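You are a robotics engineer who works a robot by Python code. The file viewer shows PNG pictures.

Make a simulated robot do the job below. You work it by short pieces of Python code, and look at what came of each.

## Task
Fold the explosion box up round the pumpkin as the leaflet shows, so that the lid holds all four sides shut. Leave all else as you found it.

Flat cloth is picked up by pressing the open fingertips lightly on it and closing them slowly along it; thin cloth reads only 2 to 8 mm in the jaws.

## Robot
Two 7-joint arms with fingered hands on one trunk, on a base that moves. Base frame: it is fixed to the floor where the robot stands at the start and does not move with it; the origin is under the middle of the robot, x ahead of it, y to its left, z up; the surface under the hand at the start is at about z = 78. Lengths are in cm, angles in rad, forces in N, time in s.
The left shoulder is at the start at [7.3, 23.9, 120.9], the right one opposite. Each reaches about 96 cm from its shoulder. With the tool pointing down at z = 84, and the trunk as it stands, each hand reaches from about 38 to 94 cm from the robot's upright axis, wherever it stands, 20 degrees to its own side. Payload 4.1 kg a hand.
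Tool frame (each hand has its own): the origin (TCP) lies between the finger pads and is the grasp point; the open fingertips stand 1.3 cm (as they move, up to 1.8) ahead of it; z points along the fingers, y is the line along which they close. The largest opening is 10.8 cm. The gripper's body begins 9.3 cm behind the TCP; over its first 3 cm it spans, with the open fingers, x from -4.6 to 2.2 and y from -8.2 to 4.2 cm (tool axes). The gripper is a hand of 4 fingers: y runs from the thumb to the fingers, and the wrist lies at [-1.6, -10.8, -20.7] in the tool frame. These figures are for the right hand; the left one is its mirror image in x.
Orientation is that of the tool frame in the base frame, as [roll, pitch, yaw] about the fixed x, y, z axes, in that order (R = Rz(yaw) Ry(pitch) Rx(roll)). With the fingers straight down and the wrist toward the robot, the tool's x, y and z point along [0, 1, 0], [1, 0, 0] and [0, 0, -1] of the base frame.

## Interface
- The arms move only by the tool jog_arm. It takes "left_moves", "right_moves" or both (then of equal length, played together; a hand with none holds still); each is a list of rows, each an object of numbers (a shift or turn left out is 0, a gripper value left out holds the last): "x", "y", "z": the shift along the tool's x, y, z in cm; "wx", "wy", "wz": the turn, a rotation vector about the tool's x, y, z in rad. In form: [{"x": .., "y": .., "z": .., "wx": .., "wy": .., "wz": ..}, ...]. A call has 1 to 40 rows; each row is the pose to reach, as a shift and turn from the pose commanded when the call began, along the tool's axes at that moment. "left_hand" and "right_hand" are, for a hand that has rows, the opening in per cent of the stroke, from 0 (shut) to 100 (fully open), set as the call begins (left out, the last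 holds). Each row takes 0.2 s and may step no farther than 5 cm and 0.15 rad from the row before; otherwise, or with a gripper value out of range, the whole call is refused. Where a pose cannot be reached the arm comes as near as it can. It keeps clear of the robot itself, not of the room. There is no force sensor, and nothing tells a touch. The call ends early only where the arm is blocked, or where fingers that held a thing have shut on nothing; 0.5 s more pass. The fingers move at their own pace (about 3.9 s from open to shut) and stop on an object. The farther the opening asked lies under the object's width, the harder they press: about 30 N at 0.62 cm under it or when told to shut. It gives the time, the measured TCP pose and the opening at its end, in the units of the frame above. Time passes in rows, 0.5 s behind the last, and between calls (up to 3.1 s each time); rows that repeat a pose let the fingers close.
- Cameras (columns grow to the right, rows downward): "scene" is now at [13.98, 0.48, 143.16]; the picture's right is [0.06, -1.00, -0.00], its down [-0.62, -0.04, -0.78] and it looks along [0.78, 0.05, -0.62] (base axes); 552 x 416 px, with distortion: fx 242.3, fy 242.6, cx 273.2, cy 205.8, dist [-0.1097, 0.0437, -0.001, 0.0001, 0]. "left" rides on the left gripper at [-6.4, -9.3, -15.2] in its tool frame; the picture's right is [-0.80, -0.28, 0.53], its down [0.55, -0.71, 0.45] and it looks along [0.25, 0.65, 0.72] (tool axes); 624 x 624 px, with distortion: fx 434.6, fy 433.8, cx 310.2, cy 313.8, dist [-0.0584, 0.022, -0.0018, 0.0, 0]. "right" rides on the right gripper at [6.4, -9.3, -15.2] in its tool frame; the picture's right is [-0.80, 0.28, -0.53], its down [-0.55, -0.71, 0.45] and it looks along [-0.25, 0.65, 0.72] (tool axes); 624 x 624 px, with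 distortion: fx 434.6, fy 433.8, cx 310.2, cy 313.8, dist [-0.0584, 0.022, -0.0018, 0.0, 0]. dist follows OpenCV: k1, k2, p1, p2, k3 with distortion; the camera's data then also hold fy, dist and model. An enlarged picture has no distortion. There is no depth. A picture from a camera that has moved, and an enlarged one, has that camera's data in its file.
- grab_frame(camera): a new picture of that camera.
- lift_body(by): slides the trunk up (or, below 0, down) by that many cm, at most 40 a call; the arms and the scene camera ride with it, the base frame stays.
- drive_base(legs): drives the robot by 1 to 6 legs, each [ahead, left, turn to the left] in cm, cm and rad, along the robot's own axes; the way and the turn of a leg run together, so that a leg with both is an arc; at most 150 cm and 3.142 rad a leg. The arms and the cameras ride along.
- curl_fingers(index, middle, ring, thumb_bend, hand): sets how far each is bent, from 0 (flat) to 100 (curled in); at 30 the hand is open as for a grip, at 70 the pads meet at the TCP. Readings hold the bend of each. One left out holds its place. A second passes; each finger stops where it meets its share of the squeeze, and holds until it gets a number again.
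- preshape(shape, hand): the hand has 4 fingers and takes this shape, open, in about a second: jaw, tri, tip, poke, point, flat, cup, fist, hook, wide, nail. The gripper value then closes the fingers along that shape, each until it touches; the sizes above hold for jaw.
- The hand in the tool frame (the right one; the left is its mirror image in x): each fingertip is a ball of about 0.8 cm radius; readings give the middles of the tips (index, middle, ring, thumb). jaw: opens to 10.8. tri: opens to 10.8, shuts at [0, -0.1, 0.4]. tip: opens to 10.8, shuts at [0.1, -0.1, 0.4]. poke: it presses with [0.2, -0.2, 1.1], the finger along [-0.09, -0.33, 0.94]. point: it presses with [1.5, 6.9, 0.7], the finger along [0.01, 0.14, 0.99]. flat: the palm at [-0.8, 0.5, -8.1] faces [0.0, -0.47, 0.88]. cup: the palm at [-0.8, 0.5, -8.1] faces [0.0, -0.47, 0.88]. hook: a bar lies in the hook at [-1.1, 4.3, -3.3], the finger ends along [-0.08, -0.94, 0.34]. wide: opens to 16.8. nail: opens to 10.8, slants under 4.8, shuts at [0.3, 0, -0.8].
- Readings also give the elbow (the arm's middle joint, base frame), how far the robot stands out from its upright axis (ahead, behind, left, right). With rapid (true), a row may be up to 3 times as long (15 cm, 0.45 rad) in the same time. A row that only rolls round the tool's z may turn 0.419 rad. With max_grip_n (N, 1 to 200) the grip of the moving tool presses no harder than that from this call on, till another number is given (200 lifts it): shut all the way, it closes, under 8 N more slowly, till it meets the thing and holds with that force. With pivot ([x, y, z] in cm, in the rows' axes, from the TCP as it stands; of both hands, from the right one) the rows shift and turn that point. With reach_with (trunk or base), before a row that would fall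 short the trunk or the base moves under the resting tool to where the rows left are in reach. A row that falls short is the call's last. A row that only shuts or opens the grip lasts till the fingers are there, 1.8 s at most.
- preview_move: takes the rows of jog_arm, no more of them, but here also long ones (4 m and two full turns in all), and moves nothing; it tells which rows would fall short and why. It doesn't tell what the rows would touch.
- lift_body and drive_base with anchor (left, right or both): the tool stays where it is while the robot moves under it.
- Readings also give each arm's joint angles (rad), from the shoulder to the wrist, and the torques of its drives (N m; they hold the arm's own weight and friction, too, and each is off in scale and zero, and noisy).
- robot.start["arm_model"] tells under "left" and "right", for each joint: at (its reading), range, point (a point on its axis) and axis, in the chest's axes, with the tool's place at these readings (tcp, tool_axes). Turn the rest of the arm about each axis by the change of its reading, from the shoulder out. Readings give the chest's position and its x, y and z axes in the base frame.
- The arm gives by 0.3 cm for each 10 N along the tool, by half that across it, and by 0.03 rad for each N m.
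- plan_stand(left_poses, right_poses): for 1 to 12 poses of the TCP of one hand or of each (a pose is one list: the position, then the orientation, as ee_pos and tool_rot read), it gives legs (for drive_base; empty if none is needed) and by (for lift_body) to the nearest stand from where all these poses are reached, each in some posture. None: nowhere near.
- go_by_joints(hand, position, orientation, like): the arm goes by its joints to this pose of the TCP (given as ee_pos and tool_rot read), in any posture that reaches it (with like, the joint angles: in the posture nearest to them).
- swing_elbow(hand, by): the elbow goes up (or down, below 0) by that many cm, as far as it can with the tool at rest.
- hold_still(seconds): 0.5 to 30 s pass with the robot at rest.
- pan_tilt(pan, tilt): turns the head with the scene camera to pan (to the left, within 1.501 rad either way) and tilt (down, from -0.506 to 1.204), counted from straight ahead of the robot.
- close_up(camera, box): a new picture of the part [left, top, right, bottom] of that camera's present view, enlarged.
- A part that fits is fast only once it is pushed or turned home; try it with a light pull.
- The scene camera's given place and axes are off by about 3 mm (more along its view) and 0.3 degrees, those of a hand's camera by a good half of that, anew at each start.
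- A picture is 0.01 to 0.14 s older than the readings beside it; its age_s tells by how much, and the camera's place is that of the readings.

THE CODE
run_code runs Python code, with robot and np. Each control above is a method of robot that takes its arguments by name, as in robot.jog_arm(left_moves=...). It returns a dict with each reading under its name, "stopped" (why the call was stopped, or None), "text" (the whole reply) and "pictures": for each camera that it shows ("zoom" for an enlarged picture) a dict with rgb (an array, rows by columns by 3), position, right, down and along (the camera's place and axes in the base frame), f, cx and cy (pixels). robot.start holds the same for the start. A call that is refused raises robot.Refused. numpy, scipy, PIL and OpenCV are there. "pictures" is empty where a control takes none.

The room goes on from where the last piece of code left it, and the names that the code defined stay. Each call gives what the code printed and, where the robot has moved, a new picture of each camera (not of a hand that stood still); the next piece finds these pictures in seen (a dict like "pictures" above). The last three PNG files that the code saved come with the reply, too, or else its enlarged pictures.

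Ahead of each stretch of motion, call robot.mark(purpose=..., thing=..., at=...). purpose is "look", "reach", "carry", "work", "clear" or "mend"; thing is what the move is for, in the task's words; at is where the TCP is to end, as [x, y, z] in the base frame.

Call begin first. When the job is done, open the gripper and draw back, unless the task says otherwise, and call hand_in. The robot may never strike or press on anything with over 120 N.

Request:
begin()

```text
The code runs in /workdir/runs/start0.
t: 0.0
left_ee_pos: [44.59, 19.52, 90.28]
left_tool_rot: [-3.14, 0.001, 1.57]
left_width: 10.76
left_shape: jaw
left_bend: [30.0, 30.0, 30.0, 30.0]
left_fingertips: [[-0.93, 6.1, 0.42], [1.05, 6.15, 0.44], [2.78, 6.22, 0.03], [0.68, -6.13, 0.17]]
left_joint angles: [0.127, 0.073, -0.37, 2.513, -0.155, -1.998, 0.325]
left_joint torques: [8.74, -0.95, 1.34, 5.91, -0.75, 0.75, -0.03]
left_elbow: [15.06, 25.41, 83.09]
right_ee_pos: [52.06, -21.81, 90.37]
right_tool_rot: [-3.139, 0.0, 1.571]
right_width: 10.78
right_shape: jaw
right_bend: [30.0, 30.0, 30.0, 30.0]
right_fingertips: [[0.9, 6.1, 0.45], [-1.09, 6.18, 0.38], [-2.78, 6.16, 0.03], [-0.78, -6.09, 0.18]]
right_joint angles: [0.264, 0.171, -0.255, 2.337, 0.021, -1.925, 0.375]
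right_joint torques: [11.95, 2.14, 0.97, 5.59, -0.79, 0.58, 0.01]
right_elbow: [20.48, -28.92, 85.18]
trunk travel left (down, up): [-71.6, 22.4]
robot x, y, heading: [-0.52, 0.19, -0.003]
stands out: [60.3, 28.9, 32.6, 35.7]
chest position: [0.32, -0.07, 120.84]
chest axes: [[1.0, 0.0, -0.0026], [0.0, 1.0, 0.0001], [0.0026, -0.0001, 1.0]]
head pan, tilt: [0.058, 0.668]
at 0 s; pictures: scene, right, left
```

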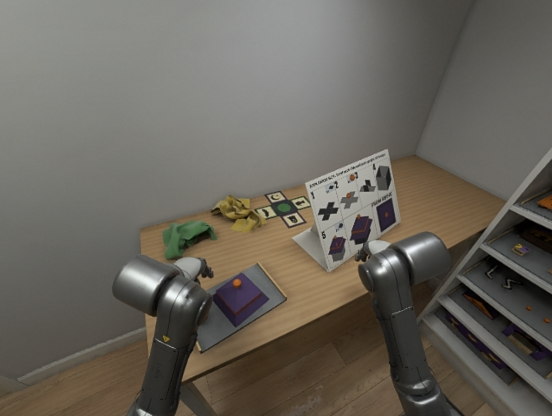

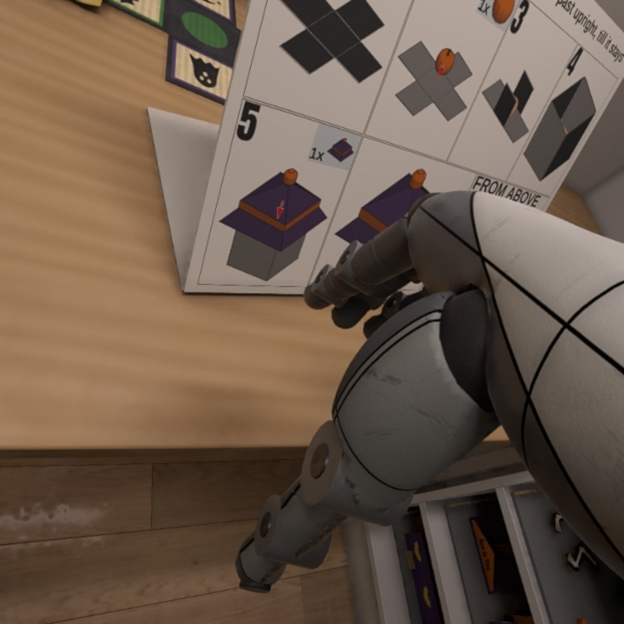

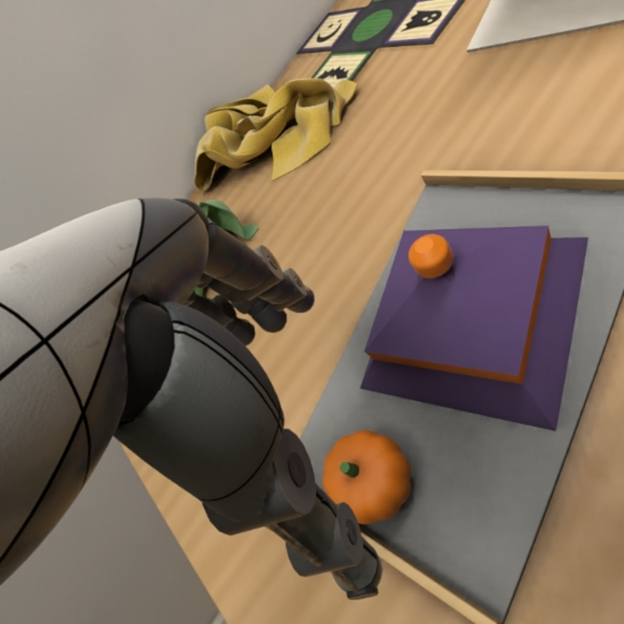

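```python
from PIL import Image
import json
print(robot.start.keys())
print(robot.start['arm_model'])
def save(p,n): Image.fromarray(p['rgb']).save(n)
r=robot.close_up(camera='scene', box=[295,140,415,275]); print(r['text']); save(r['pictures']['zoom'],'a.png')
print({k:v for k,v in r['pictures']['zoom'].items() if k!='rgb'}, r['pictures']['zoom']['rgb'].shape)
r=robot.close_up(camera='scene', box=[245,175,325,240]); save(r['pictures']['zoom'],'b.png'); zb=r['pictures']['zoom']
r=robot.close_up(camera='right', box=[200,0,624,320]); save(r['pictures']['zoom'],'c.png')
```

```text
dict_keys(['stopped', 'text', 't', 'left_ee_pos', 'left_tool_rot', 'left_width', 'left_shape', 'left_bend', 'left_fingertips', 'left_joint angles', 'left_joint torques', 'left_elbow', 'right_ee_pos', 'right_tool_rot', 'right_width', 'right_shape', 'right_bend', 'right_fingertips', 'right_joint angles', 'right_joint torques', 'right_elbow', 'trunk travel left (down, up)', 'robot x, y, heading', 'stands out', 'chest position', 'chest axes', 'head pan, tilt', 'pictures', 'arm_model'])
{'left': {'at': [0.12671, 0.07418, -0.37053, 2.51362, -0.15603, -1.99875, 0.32515], 'range': [[-1.15192, 2.96706], [-0.40143, 2.56563], [-2.56563, 2.56563], [0.03491, 2.51327], [-2.86234, 2.86234], [-2.00713, 2.00713], [-3.00197, 3.00197]], 'point': [[6.69, 16.58, 0.04], [6.96, 23.94, 0.06], [8.4, 24.76, -11.3], [14.66, 25.43, -37.55], [21.82, 21.48, -30.16], [33.25, 21.14, -9.77], [36.58, 21.14, -14.15]], 'axis': [[0.0008, -0.9554, -0.2954], [0.9917, -0.0373, 0.1233], [-0.1257, -0.0716, 0.9895], [-0.3854, -0.9155, -0.1152], [-0.4354, 0.2905, -0.8521], [-0.2542, -0.9477, -0.1932], [-0.6051, 0.0, 0.7962]], 'slides': [False, False, False, False, False, False, False], 'tcp': [44.16, 19.52, -30.42], 'tool_axes': [[-0.0002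, 1.0, -0.0001], [1.0, 0.0002, 0.0041], [0.0041, -0.0001, -1.0]]}, 'right': {'at': [0.26424, 0.17174, -0.25429, 2.33734, 0.02077, -1.92492, 0.37507], 'range': [[-1.15192, 2.96706], [-0.40143, 2.56563], [-2.56563, 2.56563], [0.03491, 2.51327], [-2.86234, 2.86234], [-2.00713, 2.00713], [-3.00197, 3.00197]], 'point': [[6.69, -16.55, 0.05], [7.25, -23.88, 0.12], [10.26, -25.73, -10.81], [20.18, -29.03, -35.68], [27.93, -25.06, -28.91], [40.72, -23.41, -9.42], [44.05, -23.41, -13.8]], 'axis': [[-0.0008, -0.9553, 0.2957], [-0.9646, -0.0772, -0.252], [0.2615, -0.1609, -0.9517], [0.2745, -0.9329, 0.2331], [0.4851, 0.3437, 0.8041], [0.2916, -0.9305, 0.2218], [0.6049, -0.0002, -0.7963]], 'slides': [False, False, False, False, False, False, False], 'tcp': [51.62, -21.79, -30.07], 'tool_axes': [[0.0001, 1.0, -0.0001], [1.0, -0.0001, 0.0039], [0.0039, -0.0001, -1.0]]}}
2.97 times; it has an f, cx and cy of its own
{'position': array([ 13.98,   0.48, 143.16]), 'right': array([ 5.790e-02, -9.983e-01, -3.000e-04]), 'down': array([-0.6202, -0.0357, -0.7836]), 'along': array([ 0.7823,  0.0455, -0.6213]), 'f': 718.9, 'cx': 24.0, 'cy': 202.8, 'age_s': 0.018} (417, 552, 3)
at 0 s; pictures: a.png, b.png, c.png
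```

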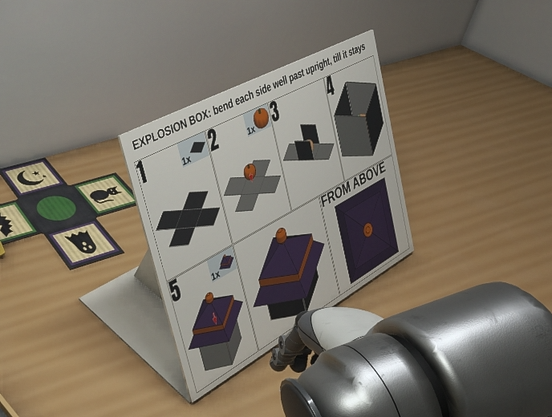

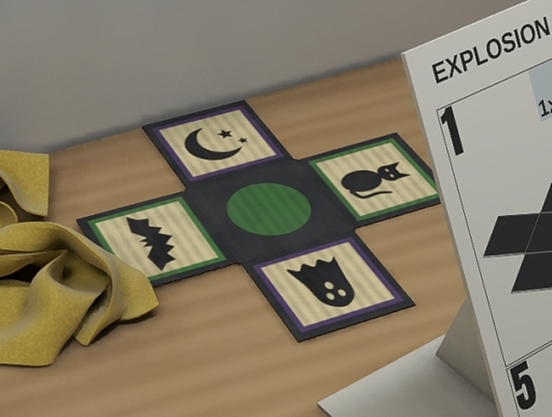

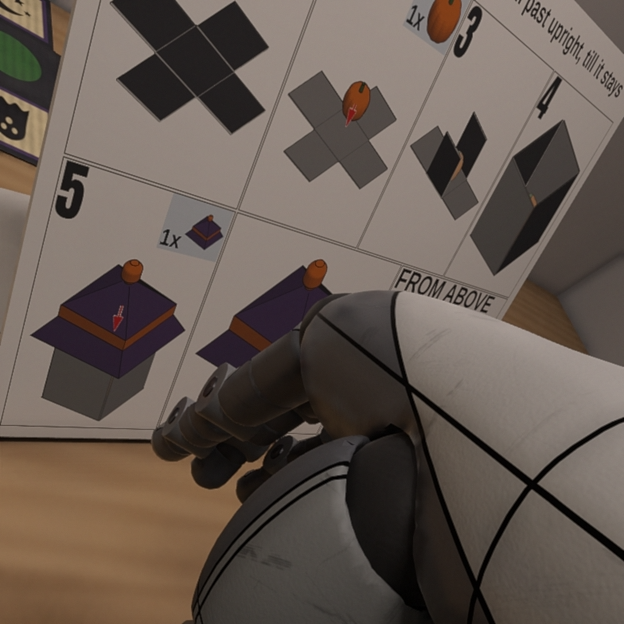

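```python
r=robot.close_up(camera='scene', box=[335,150,400,215]); save(r['pictures']['zoom'],'a.png')
r=robot.close_up(camera='scene', box=[185,255,295,355]); save(r['pictures']['zoom'],'b.png'); zt=r['pictures']['zoom']
r=robot.close_up(camera='left', box=[270,0,490,130]); save(r['pictures']['zoom'],'c.png'); zl=r['pictures']['zoom']
for p in (zb,zt,zl): print({k:v for k,v in p.items() if k!='rgb'}, p['rgb'].shape)
for n,p in robot.start['pictures'].items(): print(n,{k:v for k,v in p.items() if k!='rgb'}, p['rgb'].shape)
```

```text
{'position': array([ 13.98,   0.48, 143.16]), 'right': array([ 5.790e-02, -9.983e-01, -3.000e-04]), 'down': array([-0.6202, -0.0357, -0.7836]), 'along': array([ 0.7823,  0.0455, -0.6213]), 'f': 1546.0, 'cx': 199.6, 'cy': 197.3, 'age_s': 0.018} (417, 552, 3)
{'position': array([ 13.98,   0.48, 143.16]), 'right': array([ 5.790e-02, -9.983e-01, -3.000e-04]), 'down': array([-0.6202, -0.0357, -0.7836]), 'along': array([ 0.7823,  0.0455, -0.6213]), 'f': 940.5, 'cx': 412.0, 'cy': -191.9, 'age_s': 0.018} (417, 552, 3)
{'position': array([ 35.35,  13.06, 105.46]), 'right': array([-0.2849, -0.7967, -0.5331]), 'down': array([-0.7055,  0.5508, -0.446 ]), 'along': array([ 0.649 ,  0.249 , -0.7189]), 'f': 1199.2, 'cx': 113.4, 'cy': 906.2, 'age_s': 0.022} (624, 624, 3)
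scene {'position': array([ 13.98,   0.48, 143.16]), 'right': array([ 5.790e-02, -9.983e-01, -3.000e-04]), 'down': array([-0.6202, -0.0357, -0.7836]), 'along': array([ 0.7823,  0.0455, -0.6213]), 'f': 242.3, 'cx': 273.2, 'cy': 205.8, 'fy': 242.6, 'dist': array([-1.097e-01,  4.370e-02, -1.000e-03,  1.000e-04,  0.000e+00]), 'model': 'radial', 'age_s': 0.018} (416, 552, 3)
right {'position': array([ 42.87, -15.37, 105.73]), 'right': array([ 0.2831, -0.7982,  0.5316]), 'down': array([-0.7067, -0.5484, -0.447 ]), 'along': array([ 0.6484, -0.2491, -0.7194]), 'f': 434.6, 'cx': 310.2, 'cy': 313.8, 'fy': 433.8, 'dist': array([-0.0584,  0.022 , -0.0018,  0.    ,  0.    ]), 'model': 'radial', 'age_s': 0.025} (624, 624, 3)
left {'position': array([ 35.35,  13.06, 105.46]), 'right': array([-0.2849, -0.7967, -0.5331]), 'down': array([-0.7055,  0.5508, -0.446 ]), 'along': array([ 0.649 ,  0.249 , -0.7189]), 'f': 434.6, 'cx': 310.2, 'cy': 313.8, 'fy': 433.8, 'dist': array([-0.0584,  0.022 , -0.0018,  0.    ,  0.    ]), 'model': 'radial', 'age_s': 0.022} (624, 624, 3)
at 0 s; pictures: a.png, b.png, c.png
```

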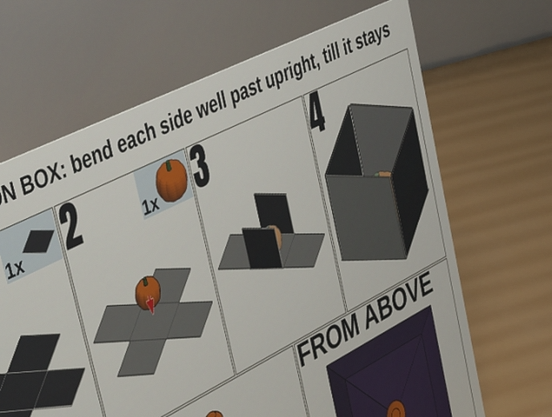

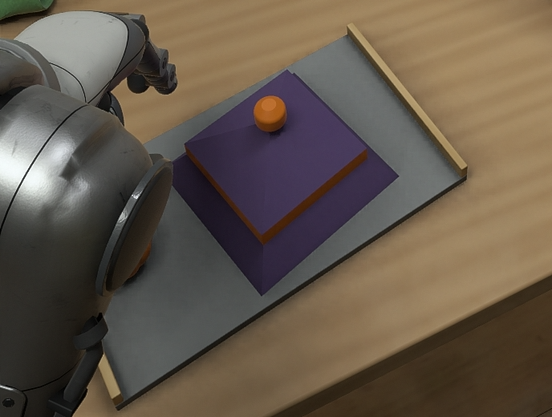

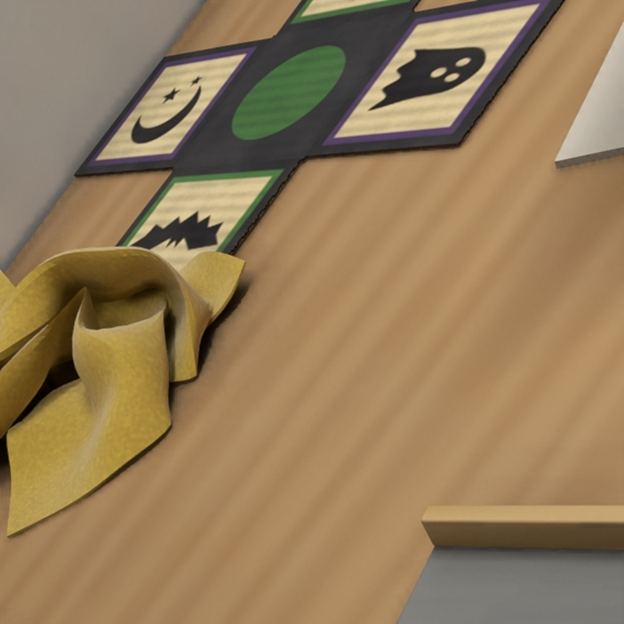

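```python
import cv2
from scipy.spatial.transform import Rotation as Rot
np.set_printoptions(precision=2,suppress=True,linewidth=160)
def ray(p,u,v):
    fx=p['f']; fy=p.get('fy',fx)
    if 'dist' in p and p['dist'] is not None:
        K=np.array([[fx,0,p['cx']],[0,fy,p['cy']],[0,0,1]])
        x,y=cv2.undistortPoints(np.array([[[u,v]]],float),K,np.array(p['dist']))[0,0]
    else:
        x=(u-p['cx'])/fx; y=(v-p['cy'])/fy
    d=np.array(p['right'])*x+np.array(p['down'])*y+np.array(p['along'])
    return np.array(p['position'],float), d/np.linalg.norm(d)
def onz(p,u,v,z):
    o,d=ray(p,u,v); return o+d*(z-o[2])/d[2]
def tri(*obs):
    A=np.zeros((3,3)); b=np.zeros(3); rs=[]
    for p,u,v in obs:
        o,d=ray(p,u,v); M=np.eye(3)-np.outer(d,d); A+=M; b+=M@o; rs.append((o,M))
    X=np.linalg.solve(A,b)
    return X,[round(float(np.linalg.norm(M@(X-o))),2) for o,M in rs]
def proj(p,X):
    X=np.atleast_2d(np.array(X,float))-p['position']
    c=np.stack([X@p['right'],X@p['down'],X@p['along']],1)
    fx=p['f']; fy=p.get('fy',fx)
    K=np.array([[fx,0,p['cx']],[0,fy,p['cy']],[0,0,1]])
    d=np.array(p['dist']) if 'dist' in p else np.zeros(5)
    return cv2.projectPoints(c,np.zeros(3),np.zeros(3),K,d)[0][:,0]
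S0=robot.start['pictures']
# box corners
for n,a,b in [('moon outer L',(142,126),(75,176)),('moon outer R',(245,100),(163,57)),('ghost outer L',(299,342),(459,145)),('inner bat/ghost',(243,264),(305,157)),('inner moon/bat',(186,191),(172,170)),('inner moon/cat',(296,159),(276,37))]:
    print(n,tri((zb,*a),(zl,*b)), onz(zb,*a,78.2), onz(zl,*b,78.2))
for n,a in [('ghost outer R',(415,305)),('cat outer far',(397,133)),('bat outer far',(76,220)),('inner ghost/cat',(355,229)),('circle',(269,208))]:
    print(n,onz(zb,*a,78.2))
print('knob',tri((zt,270,112),(S0['left'],431,256)))
print('lid corner near',tri((zt,262,295),(S0['left'],556,430)))
print('lid corner R',tri((zt,398,176),(S0['left'],588,238)))
print('lid up corner near',tri((zt,263,235),(S0['left'],521,377)))
print('lid up corner R',tri((zt,367,149),(S0['left'],548,226)))
print('lid up corner L',tri((zt,186,144),(S0['left'],366,351)))
print('lid up corner far',tri((zt,290,70),(S0['left'],404,231)))
for n,a in [('table far left',(140,231)),('table far right',(416,155)),('table near right',(507,202)),('front edge',(362,296)),('front edge',(190,378)),('left edge',(147,330)),('leaf bottom L',(328,272)),('leaf bottom R',(401,221)),('leaf foot',(292,238))]:
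    print(n,onz(S0['scene'],*a,78))
```

```text
moon outer L (array([102.4 ,   9.51,  79.05]), [0.23, 0.23]) [103.76   9.84  78.2 ] [104.26   9.2   78.2 ]
moon outer R (array([105.9 ,   2.4 ,  79.17]), [0.16, 0.16]) [107.45   2.57  78.2 ] [108.25   1.9   78.2 ]
ghost outer L (array([80.95, -1.65, 79.1 ]), [0.15, 0.15]) [82.06 -1.58 78.2 ] [82.28 -2.21 78.2 ]
inner bat/ghost (array([87.94,  1.95, 79.08]), [0.11, 0.11]) [89.06  2.06 78.2 ] [89.53  1.52 78.2 ]
inner moon/bat (array([95.02,  6.01, 79.21]), [0.12, 0.12]) [96.41  6.2  78.2 ] [97.15  5.65 78.2 ]
inner moon/cat (array([99.09, -1.4 , 79.03]), [0.25, 0.25]) [100.46  -1.23  78.2 ] [100.7   -1.99  78.2 ]
ghost outer R [85.79 -8.75 78.2 ]
cat outer far [103.96  -8.4   78.2 ]
bat outer far [92.88 13.29 78.2 ]
inner ghost/cat [93.   -5.18 78.2 ]
circle [94.89  0.53 78.2 ]
knob (array([50.14, 12.09, 87.71]), [0.18, 0.18])
lid corner near (array([41.6 , 11.8 , 80.54]), [0.07, 0.07])
lid corner R (array([50.44,  3.62, 80.25]), [0.07, 0.07])
lid up corner near (array([43.58, 11.8 , 84.25]), [0.04, 0.04])
lid up corner R (array([50.47,  5.76, 83.54]), [0.04, 0.04])
lid up corner L (array([49.01, 17.91, 85.22]), [0.14, 0.14])
lid up corner far (array([56.97, 12.23, 83.12]), [0.07, 0.07])
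table far left [77.03 56.7  78.  ]
table far right [151.51 -80.13  78.  ]
table near right [ 105.07 -105.     78.  ]
front edge [ 54.04 -23.9   78.  ]
front edge [29.79 21.03 78.  ]
left edge [39.91 36.3  78.  ]
leaf bottom L [ 62.47 -14.55  78.  ]
leaf bottom R [ 88.96 -47.89  78.  ]
leaf foot [77.22 -2.84 78.  ]
at 0 s; pictures: none, as the robot has not moved
```

```python
def topview(p,z,c,yaw,half,n=800,grid=5):
    a=np.array([np.cos(yaw),np.sin(yaw),0]); l=np.array([-np.sin(yaw),np.cos(yaw),0])
    s=np.linspace(half,-half,n)
    U,W=np.meshgrid(s,s,indexing='ij')
    X=np.array([c[0],c[1],z])+U[...,None]*a+W[...,None]*l
    uv=proj(p,X.reshape(-1,3)).reshape(n,n,2).astype(np.float32)
    dep=(X-p['position'])@p['along']
    uv[dep<=1]=-1
    im=cv2.remap(p['rgb'],uv[...,0],uv[...,1],cv2.INTER_CUBIC)
    if grid:
        for g in np.arange(-np.floor(half/grid)*grid,half+.01,grid):
            k=int(round((half-g)/(2*half)*(n-1)))
            ov=im.copy(); cv2.line(ov,(k,0),(k,n),(0,255,255),1); cv2.line(ov,(0,k),(n,k),(0,255,255),1)
            im=cv2.addWeighted(ov,.25,im,.75,0)
            cv2.putText(im,'%g'%g,(k+2,12),0,.4,(255,255,255)); cv2.putText(im,'%g'%g,(2,k-2),0,.4,(255,255,255))
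    return im
zw=robot.close_up(camera='scene', box=[130,140,430,370])['pictures']['zoom']
Image.fromarray(topview(zw,78,(78,0),np.radians(29),45,grid=10)).save('a.png')
z1=robot.close_up(camera='right', box=[140,10,250,120])['pictures']['zoom']; save(z1,'b.png')
z2=robot.close_up(camera='right', box=[50,0,250,130])['pictures']['zoom']; save(z2,'c.png')
```

```text
at 0 s; pictures: a.png, b.png, c.png
```

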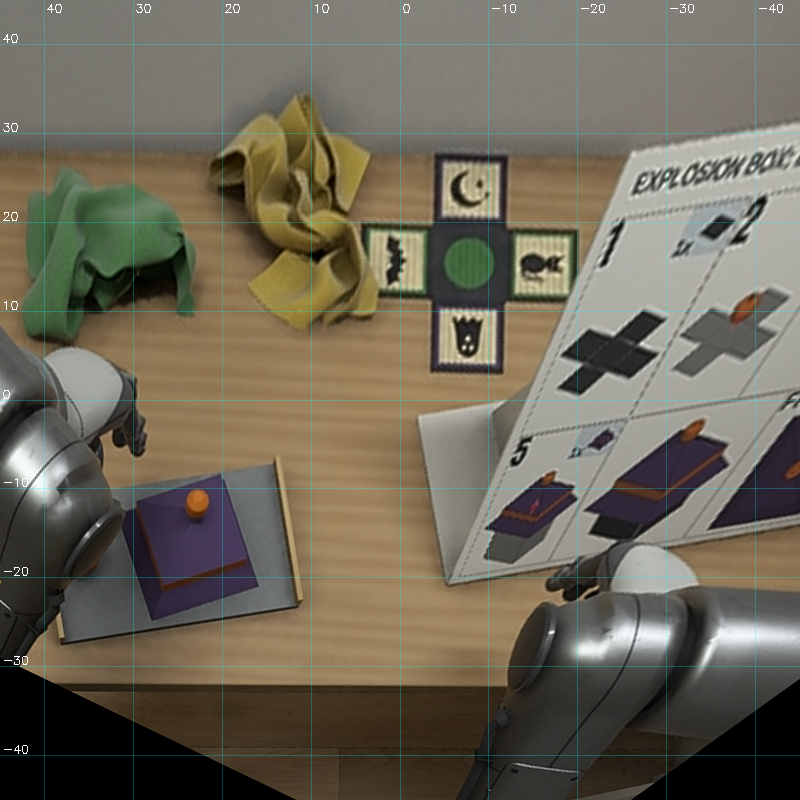

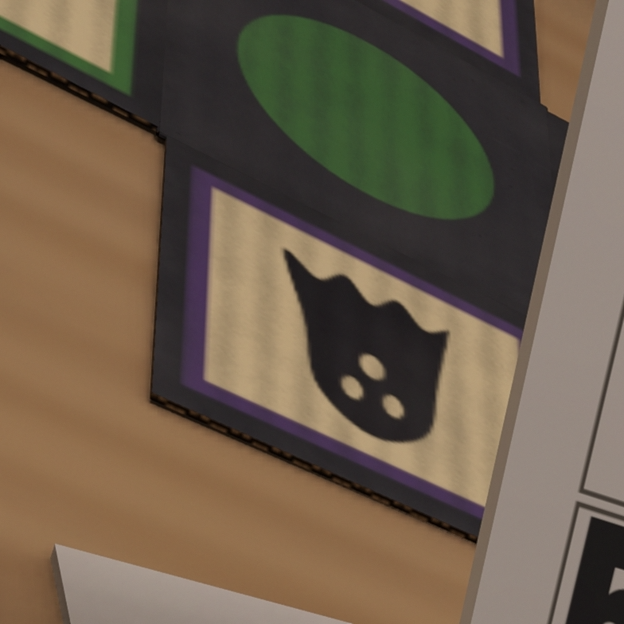

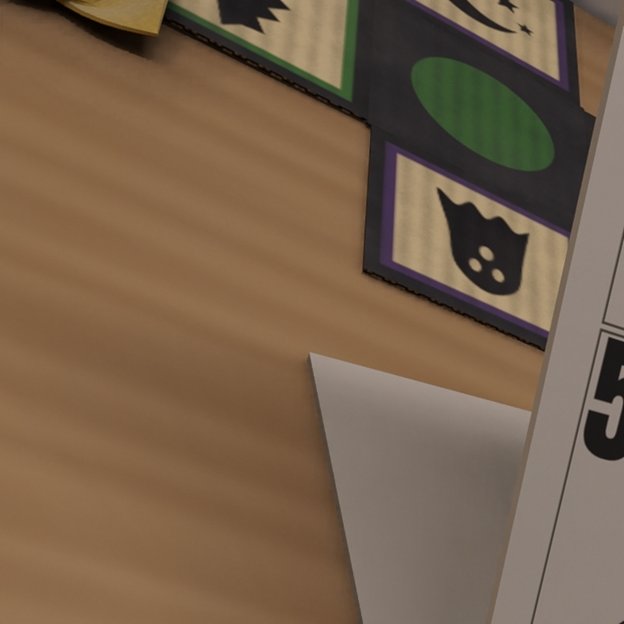

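```python
TH=np.radians(29); A_=np.array([np.cos(TH),np.sin(TH),0]); L_=np.array([-np.sin(TH),np.cos(TH),0]); O_=np.array([78.,0,0])
RT=np.stack([A_,L_,[0,0,1]],1)
def toT(X): return (np.array(X,float)-O_)@RT
def toB(X): return np.array(X,float)@RT.T+O_
for n,obs in [('ghost outer L',[(zl,459,144),(z2,363,269),(zb,299,341)]),('inner bat/ghost',[(zl,305,156),(z2,371,125),(zb,243,264)]),('foot corner',[(zl,556,161),(z2,310,353),(zb,317,403)])]:
    X,e=tri(*obs[:2]); print(n,X,toT(X),e); X,e=tri(*obs); print('   ',X,toT(X),e)
zf=robot.close_up(camera='scene', box=[0,290,240,416])['pictures']['zoom']; save(zf,'a.png')
save(zw,'b.png')
zp=robot.close_up(camera='left', box=[290,400,450,620])['pictures']['zoom']; save(zp,'c.png')
```

```text
ghost outer L [81.68 -2.01 78.64] [ 2.24 -3.55 78.64] [0.05, 0.05]
    [81.71 -1.86 78.61] [ 2.35 -3.43 78.61] [0.18, 0.14, 0.29]
inner bat/ghost [88.73  1.68 78.65] [10.19 -3.73 78.65] [0.01, 0.01]
    [88.67  1.81 78.64] [10.2  -3.59 78.64] [0.12, 0.14, 0.26]
foot corner [76.52 -3.15 78.77] [-2.82 -2.04 78.77] [0.06, 0.06]
    [76.52 -2.97 78.76] [-2.74 -1.88 78.76] [0.19, 0.18, 0.34]
at 0 s; pictures: a.png, b.png, c.png
```

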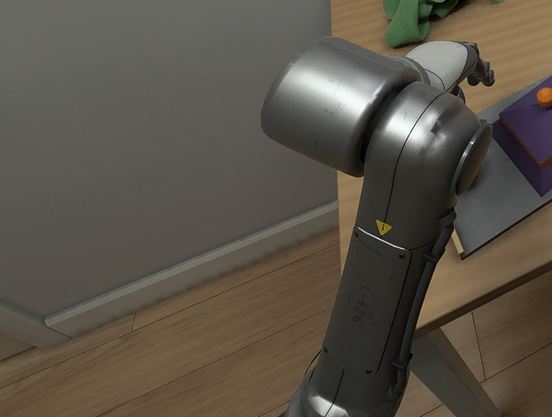

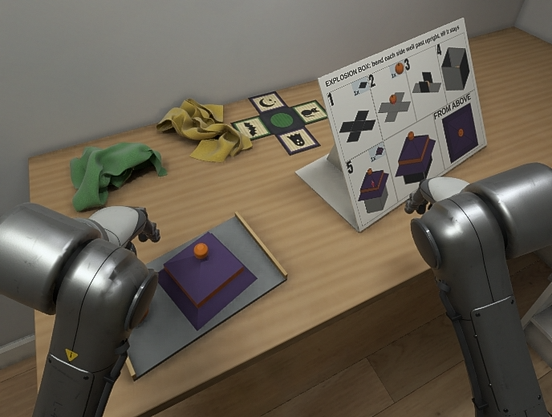

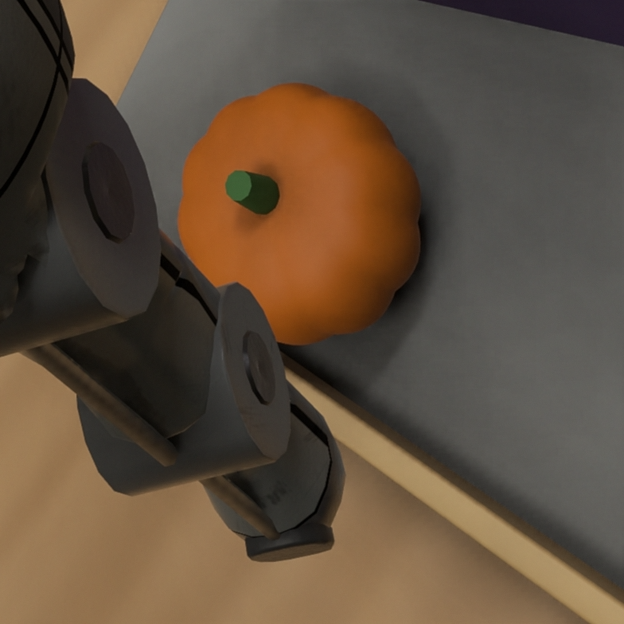

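```python
ZT=78.37
for a in [(70,337),(200,284),(338,228)]: print('wall',toT(onz(zf,*a,0)))
BL=onz(zw,359,232,ZT); BR=onz(zw,488,144,ZT); e=(BR-BL)/np.linalg.norm(BR-BL)
print(toT(BL),toT(BR),np.linalg.norm(BR-BL), toT(onz(S0['right'],184,293,ZT)))
def onplane(p,u,v,P,n):
    o,d=ray(p,u,v); return o+d*((P-o)@n)/(d@n)
TL=onplane(zw,319,78,BL,e); TR=onplane(zw,464,18,BR,e); print(toT(TL),toT(TR),np.linalg.norm(TL-BL),np.linalg.norm(TR-BR))
# left edge from the right camera
o,d1=ray(S0['right'],186,291); _,d2=ray(S0['right'],251,0); n=np.cross(d1,d2)
print('TL by right cam plane',toT(onplane(zw,319,78,o,n)))
for a in [(28,158),(215,101),(510,27),(40,410),(200,387),(440,251)]: print('table',toT(onz(zw,*a,ZT)))
for z in (80.5,81,81.5):
    X=onz(zp,299,214,z); print('pumpkin',X,toT(X), np.linalg.norm(X-zp['position'])*np.arccos(ray(zp,178,214)[1]@ray(zp,421,214)[1]))
for a in [(118,409),(467,178)]: print('tray',toT(onz(zt,*a,ZT)))
```

```text
wall [ 28.48 128.27   0.  ]
wall [ 27.94 103.58   0.  ]
wall [27.21 73.34  0.  ]
[-21.05  -5.08  78.37] [-13.99 -46.8   78.37] 42.30866496013972 [-21.2   -5.45  78.37]
[ -6.67  -2.65 104.81] [  0.86 -44.28 104.18] 30.193505476253915 29.878843422289492
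TL by right cam plane [ -6.67  -2.64 104.81]
table [27.44 50.06 78.37]
table [29.6   4.63 78.37]
table [  26.08 -103.23   78.37]
table [-25.86  50.11  78.37]
table [-32.52  30.01  78.37]
table [-30.68 -15.74  78.37]
pumpkin [44.27 22.29 80.5 ] [-18.69  35.85  80.5 ] 5.320791891599759
pumpkin [44.09 22.11 81.  ] [-18.94  35.77  81.  ] 5.2142055155661104
pumpkin [43.91 21.92 81.5 ] [-19.19  35.7   81.5 ] 5.107619139532461
tray [-27.8   38.06  78.37]
tray [-23.64  11.51  78.37]
at 0 s; pictures: none, as the robot has not moved
```

```python
robot.mark(purpose='look',thing='room for the base at the table',at=[44.6,19.5,90.3])
r=robot.pan_tilt(pan=0.1,tilt=1.2); print(r['text'])
zd=robot.close_up(camera='scene', box=[0,0,552,416])['pictures']['zoom']
Image.fromarray(cv2.resize((255*(zd['rgb']/255.)**0.6).astype(np.uint8),None,fx=2,fy=2,interpolation=cv2.INTER_CUBIC)).save('a.png')
```

```text
t: 1.4
left_ee_pos: [44.59, 19.51, 90.31]
left_tool_rot: [-3.14, 0.001, 1.57]
left_width: 10.76
left_shape: jaw
left_bend: [30.0, 30.0, 30.0, 30.0]
left_fingertips: [[-0.93, 6.1, 0.42], [1.05, 6.15, 0.44], [2.78, 6.22, 0.03], [0.68, -6.13, 0.17]]
left_joint angles: [0.127, 0.073, -0.37, 2.513, -0.155, -2.002, 0.325]
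left_joint torques: [8.6, -0.84, 1.24, 6.03, -0.7, 0.73, -0.02]
left_elbow: [15.06, 25.41, 83.09]
right_ee_pos: [52.06, -21.83, 90.39]
right_tool_rot: [-3.139, 0.0, 1.571]
right_width: 10.78
right_shape: jaw
right_bend: [30.0, 30.0, 30.0, 30.0]
right_fingertips: [[0.9, 6.1, 0.45], [-1.09, 6.18, 0.38], [-2.78, 6.16, 0.03], [-0.78, -6.09, 0.18]]
right_joint angles: [0.265, 0.171, -0.253, 2.337, 0.023, -1.927, 0.375]
right_joint torques: [12.13, 2.01, 1.24, 5.77, -0.8, 0.59, 0.05]
right_elbow: [20.48, -29.19, 85.35]
trunk travel left (down, up): [-71.6, 22.4]
robot x, y, heading: [-0.52, 0.19, -0.003]
stands out: [60.3, 28.9, 32.6, 35.7]
chest position: [0.32, -0.07, 120.84]
chest axes: [[1.0, 0.0, -0.0026], [0.0, 1.0, 0.0002], [0.0026, -0.0002, 1.0]]
head pan, tilt: [0.098, 1.199]
at 1 s; pictures: scene, a.png
```

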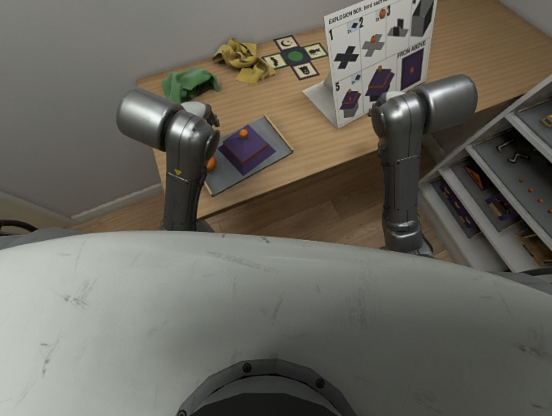

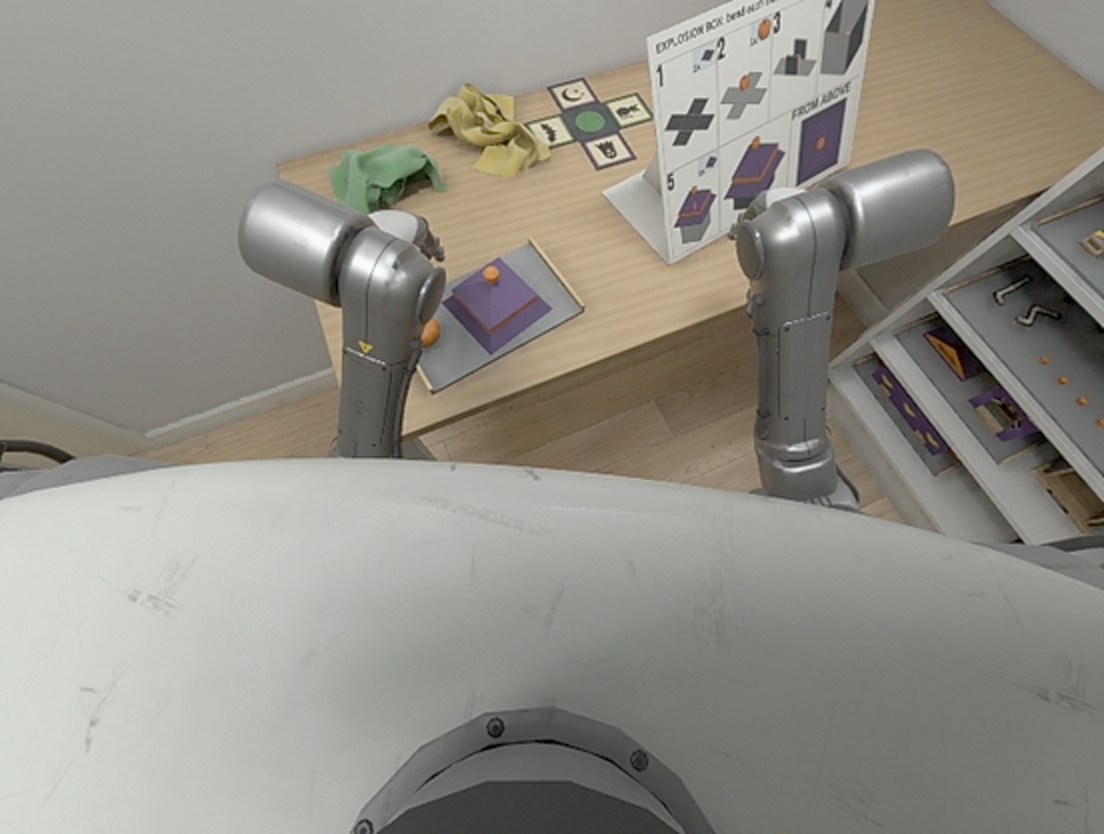

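```python
from scipy.optimize import least_squares
AM=robot.start['arm_model']; last=r
def rotm(a,t):
    K=np.array([[0,-a[2],a[1]],[a[2],0,-a[0]],[-a[1],a[0],0]]); return np.eye(3)+np.sin(t)*K+(1-np.cos(t))*K@K
MD={h:dict(at=np.array(m['at']),P=np.array(m['point']),Ax=np.array(m['axis'])/np.linalg.norm(m['axis'],axis=1)[:,None],tcp=np.array(m['tcp']),R=Rot.from_matrix(np.array(m['tool_axes']).T).as_matrix(),rng=np.array(m['range'])) for h,m in AM.items()}
def fk(h,q):
    m=MD[h]; R=np.eye(3); t=np.zeros(3); P=[];Ax=[]
    for i in range(7):
        P.append(R@m['P'][i]+t); Ax.append(R@m['Ax'][i])
        Ri=rotm(m['Ax'][i],q[i]-m['at'][i]); ti=m['P'][i]-Ri@m['P'][i]
        t=R@ti+t; R=R@Ri
    return R@m['tcp']+t, R@m['R'], np.array(P), np.array(Ax)
def ik(h,p,R,q0,it=60):
    q=np.array(q0,float); rng=MD[h]['rng']
    for k in range(it):
        pp,RR,P,Ax=fk(h,q)
        e=np.r_[(p-pp)/30,Rot.from_matrix(R@RR.T).as_rotvec()]
        if np.linalg.norm(e)<1e-3: return q,True
        J=np.r_[np.cross(Ax,pp-P).T/30,Ax.T]
        dq=J.T@np.linalg.solve(J@J.T+1e-3*np.eye(6),e)
        q=np.clip(q+dq*min(1,.4/np.abs(dq).max()),rng[:,0]+.02,rng[:,1]-.02)
    return q,False
def Rz(a): return rotm([0,0,1],a)
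RD=np.array([[0,1,0],[1,0,0],[0,0,-1.]]).T
def Rtool(yaw,pitch=0,roll=0):
    # table frame; yaw: heading of tool y (deg), pitch>0: fingers point forward (wrist back), roll>0: wrist leans to the right
    return Rz(np.radians(yaw))@rotm([1,0,0],np.radians(roll))@rotm([0,1,0],-np.radians(pitch))@RD
lBL,lBR,lTL=toT(BL),toT(BR),toT(TL)
le1=(lBR-lBL)/np.linalg.norm(lBR-lBL); le2=(lTL-lBL)/np.linalg.norm(lTL-lBL)
def dleaf(X):
    d=X-lBL; a=np.clip(d@le1,0,42.3); b=np.clip(d@le2,0,30.2)
    return np.linalg.norm(d-a[:,None]*le1-b[:,None]*le2,axis=1)
def seg(a,b,r,n=8): return [np.r_[a+(b-a)*s,r] for s in np.linspace(0,1,n)]
def spheres(h,q,cp,cR):
    p,R,P,Ax=fk(h,q); s=1 if h=='right' else -1
    W=p+R@np.array([-1.6*s,-10.8,-20.7]); F=P[4]+Ax[4]*((W-P[4])@Ax[4]); o=(W-F)/np.linalg.norm(W-F)
    S=seg(P[1],P[3],6)+seg(P[3],P[4],5.5,3)+seg(P[4],F,4.0)+seg(F-o*1,W+o*2.5,4.8,4)
    S+=seg(W,p+R@np.array([-1.4*s,-3,-10.5]),4.2,4)+[np.r_[p+R@np.array([6.4*s,-9.3,-15.2]),3.2]]+[np.r_[p+R@np.array([-1.3*s,1,-8]),4]]
    S=np.array(S); S[:,:3]=S[:,:3]@cR.T+cp
    return S, cR@P[3]+cp
def clear(h,q,cp,cR):
    S,E=spheres(h,q,cp,cR)
    return (dleaf(S[:,:3])-S[:,3]).min(), (28-S[:,0]-S[:,3]).min(), E
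rs=np.random.RandomState(0)
def sols(h,pT,RT_,cp,cR,n=25):
    out=[]
    for k in range(n):
        rng=MD[h]['rng']; q0=np.clip(np.array([1.0,.6,-.3,1.2,0,-.8,.3])+rs.randn(7)*[.5,.6,1,.4,1,.7,1],rng[:,0],rng[:,1])
        q,ok=ik(h,cR.T@(pT-cp),cR.T@RT_,q0,40)
        if ok: out.append((*clear(h,q,cp,cR),q))
    return sorted(out,key=lambda x:-x[0])
p,R,P,Ax=fk('left',MD['left']['at']); W=p+R@np.array([1.6,-10.8,-20.7]); print(W,P[4]+Ax[4]*((W-P[4])@Ax[4]))
import time; t0=time.time()
for st in [(-56,0,0),(-56,8,-10),(-58,18,-15)]:
  for cz in (130,142):
    cp=np.array([st[0],st[1],cz]); cR=Rz(np.radians(st[2])); print('stand',st,cz)
    for h,pT,yaw in [('right',(14,-8,84),20),('right',(14,-8,84),60),('right',(14,-14,80),80),('left',(14,-20,79),-70),('left',(23,-12,79),-70),('left',(4,-12,79),-80)]:
        s=sols(h,np.array(pT,float),Rtool(yaw),cp,cR,14)
        print('  ',h,pT,yaw,len(s),*( [np.round(s[0][0],1),np.round(s[0][1],1),s[0][2],s[0][3],'worst',np.round(s[-1][0],1)] if s else []))
print(time.time()-t0)
```

```text
[33.27 21.12 -9.76] [ 31.6   14.95 -11.01]
stand (-56, 0, 0) 130
   right (14, -8, 84) 20 10 -3.1 8.6 [-28.89 -11.14  99.65] [ 0.55 -0.3   0.13  1.35 -0.14 -1.22 -0.25] worst -3.9
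   right (14, -8, 84) 60 12 4.8 8.4 [ -9.68 -31.42 129.51] [ 1.48  0.55 -2.1   1.36  2.06 -0.11 -0.31] worst -3.7
   right (14, -14, 80) 80 11 1.9 7.8 [-10.24 -30.85 124.32] [ 1.39  0.47 -2.55  0.97  0.66  0.65  0.93] worst -4.0
   left (14, -20, 79) -70 0
   left (23, -12, 79) -70 0
   left (4, -12, 79) -80 11 4.1 16.9 [-11.79  23.12 116.68] [ 1.22  0.25 -1.86  0.92 -0.77  0.4   2.07] worst -2.5
stand (-56, 0, 0) 142
   right (14, -8, 84) 20 11 -1.4 8.6 [-28.14  -9.79 112.73] [ 0.59 -0.35  0.4   0.99 -0.21 -0.85 -0.4 ] worst -3.7
   right (14, -8, 84) 60 11 4.2 8.4 [-14.62 -31.47 124.75] [ 1.02  0.44 -1.55  0.99  1.69 -0.39 -0.49] worst 0.0
   right (14, -14, 80) 80 0
   left (14, -20, 79) -70 0
   left (23, -12, 79) -70 0
   left (4, -12, 79) -80 12 4.1 18.0 [-16.01  14.27 123.06] [ 1.16 -0.05 -2.54  0.63  0.74  0.38  1.07] worst -2.3
stand (-56, 8, -10) 130
   right (14, -8, 84) 20 12 -2.9 8.6 [-25.46 -29.7  106.1 ] [ 0.78  0.38 -0.96  1.35  0.55 -0.95  0.51] worst -3.9
   right (14, -8, 84) 60 13 7.1 8.4 [-13.21 -20.12 128.93] [ 1.57  0.26 -2.38  0.84 -2.84 -0.51 -1.49] worst -3.6
   right (14, -14, 80) 80 7 1.7 8.6 [-16.84 -23.53 116.33] [ 1.15  0.28 -1.22  0.48  2.04 -1.06 -1.47] worst -1.2
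   left (14, -20, 79) -70 0
   left (23, -12, 79) -70 0
   left (4, -12, 79) -80 13 4.1 14.9 [ -8.53  25.42 115.66] [ 1.16  0.31 -1.72  0.91 -1.07  0.41  2.36] worst -2.0
stand (-56, 8, -10) 142
   right (14, -8, 84) 20 12 -0.1 8.6 [-26.99  -6.86 115.28] [ 0.72 -0.33  0.44  0.8  -0.13 -0.82 -0.55] worst -3.6
   right (14, -8, 84) 60 10 5.1 8.4 [-19.15 -19.96 122.88] [ 1.02  0.16 -1.15  0.49  1.77 -0.73 -1.09] worst -0.7
   right (14, -14, 80) 80 0
   left (14, -20, 79) -70 0
   left (23, -12, 79) -70 0
   left (4, -12, 79) -80 9 4.1 18.5 [-14.97  18.59 119.86] [ 1.02  0.03 -2.14  0.47 -0.01  0.37  1.53] worst -1.9
stand (-58, 18, -15) 130
   right (14, -8, 84) 20 14 -2.5 8.6 [-19.47   3.1  123.01] [ 1.55 -0.32  2.55  1.16  2.35  0.79  1.29] worst -3.9
   right (14, -8, 84) 60 11 3.3 8.4 [-21.56 -18.84 118.3 ] [ 1.19  0.34 -1.29  0.68  1.96 -0.86 -1.04] worst -1.1
   right (14, -14, 80) 80 0
   left (14, -20, 79) -70 0
   left (23, -12, 79) -70 0
   left (4, -12, 79) -80 10 4.1 15.8 [-17.46  23.52 107.32] [ 0.89 -0.06 -0.39  0.53 -2.27  0.87  2.22] worst -0.6
stand (-58, 18, -15) 142
   right (14, -8, 84) 20 14 3.3 8.6 [-23.06  -6.49 123.06] [ 1.03 -0.15  0.8   0.25 -0.17 -0.61 -0.77] worst -2.8
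   right (14, -8, 84) 60 0
   right (14, -14, 80) 80 0
   left (14, -20, 79) -70 0
   left (23, -12, 79) -70 0
   left (4, -12, 79) -80 0
5.102307081222534
at 1 s; pictures: none, as the robot has not moved
```

```python
for n,a in [('shelf foot',(830,372)),('shelf bottom front',(930,520)),('shelf rail',(897,505)),('left leg',(430,458)),('right leg',(880,315))]:
    print(n,toT(onz(zd,a[0]/2,a[1]/2,0)), toT(onz(zd,a[0]/2,a[1]/2,40)))
z3=robot.close_up(camera='scene', box=[380,0,552,290])['pictures']['zoom']
Image.fromarray(cv2.resize((255*(z3['rgb']/255.)**0.6).astype(np.uint8),None,fx=2,fy=2,interpolation=cv2.INTER_CUBIC)).save('a.png')
Image.fromarray(topview(S0['scene'],ZT,toB([-20,-45,0])[:2],TH,70,grid=10)).save('b.png')
z4=robot.close_up(camera='scene', box=[205,20,345,130])['pictures']['zoom']
Image.fromarray(topview(z4,ZT+.25,toB([10,0,0])[:2],TH,25,grid=5)).save('c.png')
print(toT([-0.52,0.19,0]))
```

```text
shelf foot [-34.22 -82.85   0.  ] [-41.16 -49.59  40.  ]
shelf bottom front [-87.25 -80.59   0.  ] [-78.96 -47.98  40.  ]
shelf rail [-79.67 -74.39   0.  ] [-73.56 -43.56  40.  ]
left leg [-8.88 51.96  0.  ] [-23.1   46.51  40.  ]
right leg [ -22.53 -113.09    0.  ] [-32.83 -71.15  40.  ]
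[-68.58  38.23   0.  ]
at 1 s; pictures: a.png, b.png, c.png
```

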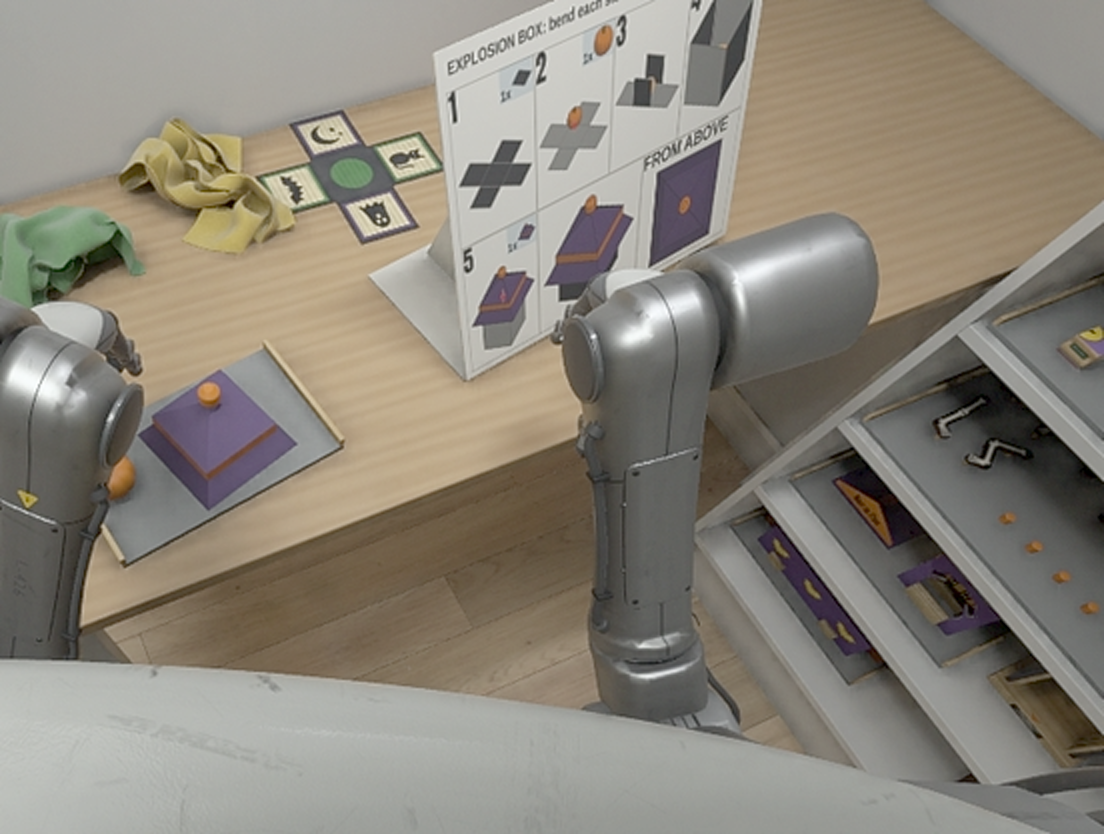

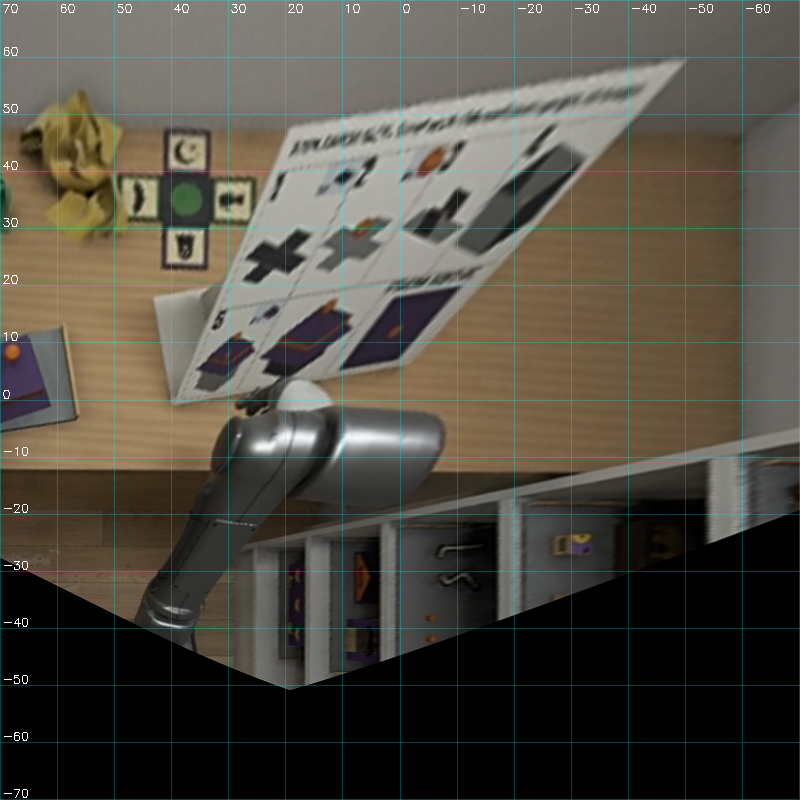

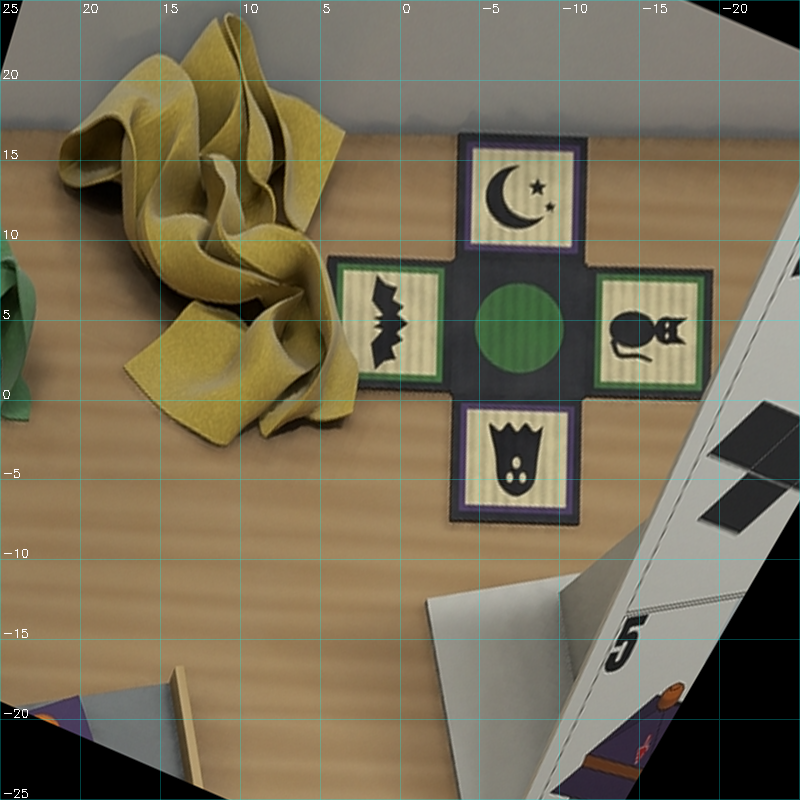

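```python
def gam(a,g=0.6): return (255*(a/255.)**g).astype(np.uint8)
n1=robot.close_up(camera='right', box=[215,500,319,604])['pictures']['zoom']
n2=robot.close_up(camera='right', box=[295,240,399,344])['pictures']['zoom']
n3=robot.close_up(camera='left', box=[300,505,404,609])['pictures']['zoom']
n4=robot.close_up(camera='left', box=[220,243,324,347])['pictures']['zoom']
Image.fromarray(gam(np.hstack([n1['rgb'],n2['rgb']]))).save('a.png')
Image.fromarray(gam(np.hstack([n3['rgb'],n4['rgb']]))).save('b.png')
```

```text
at 1 s; pictures: a.png, b.png
```

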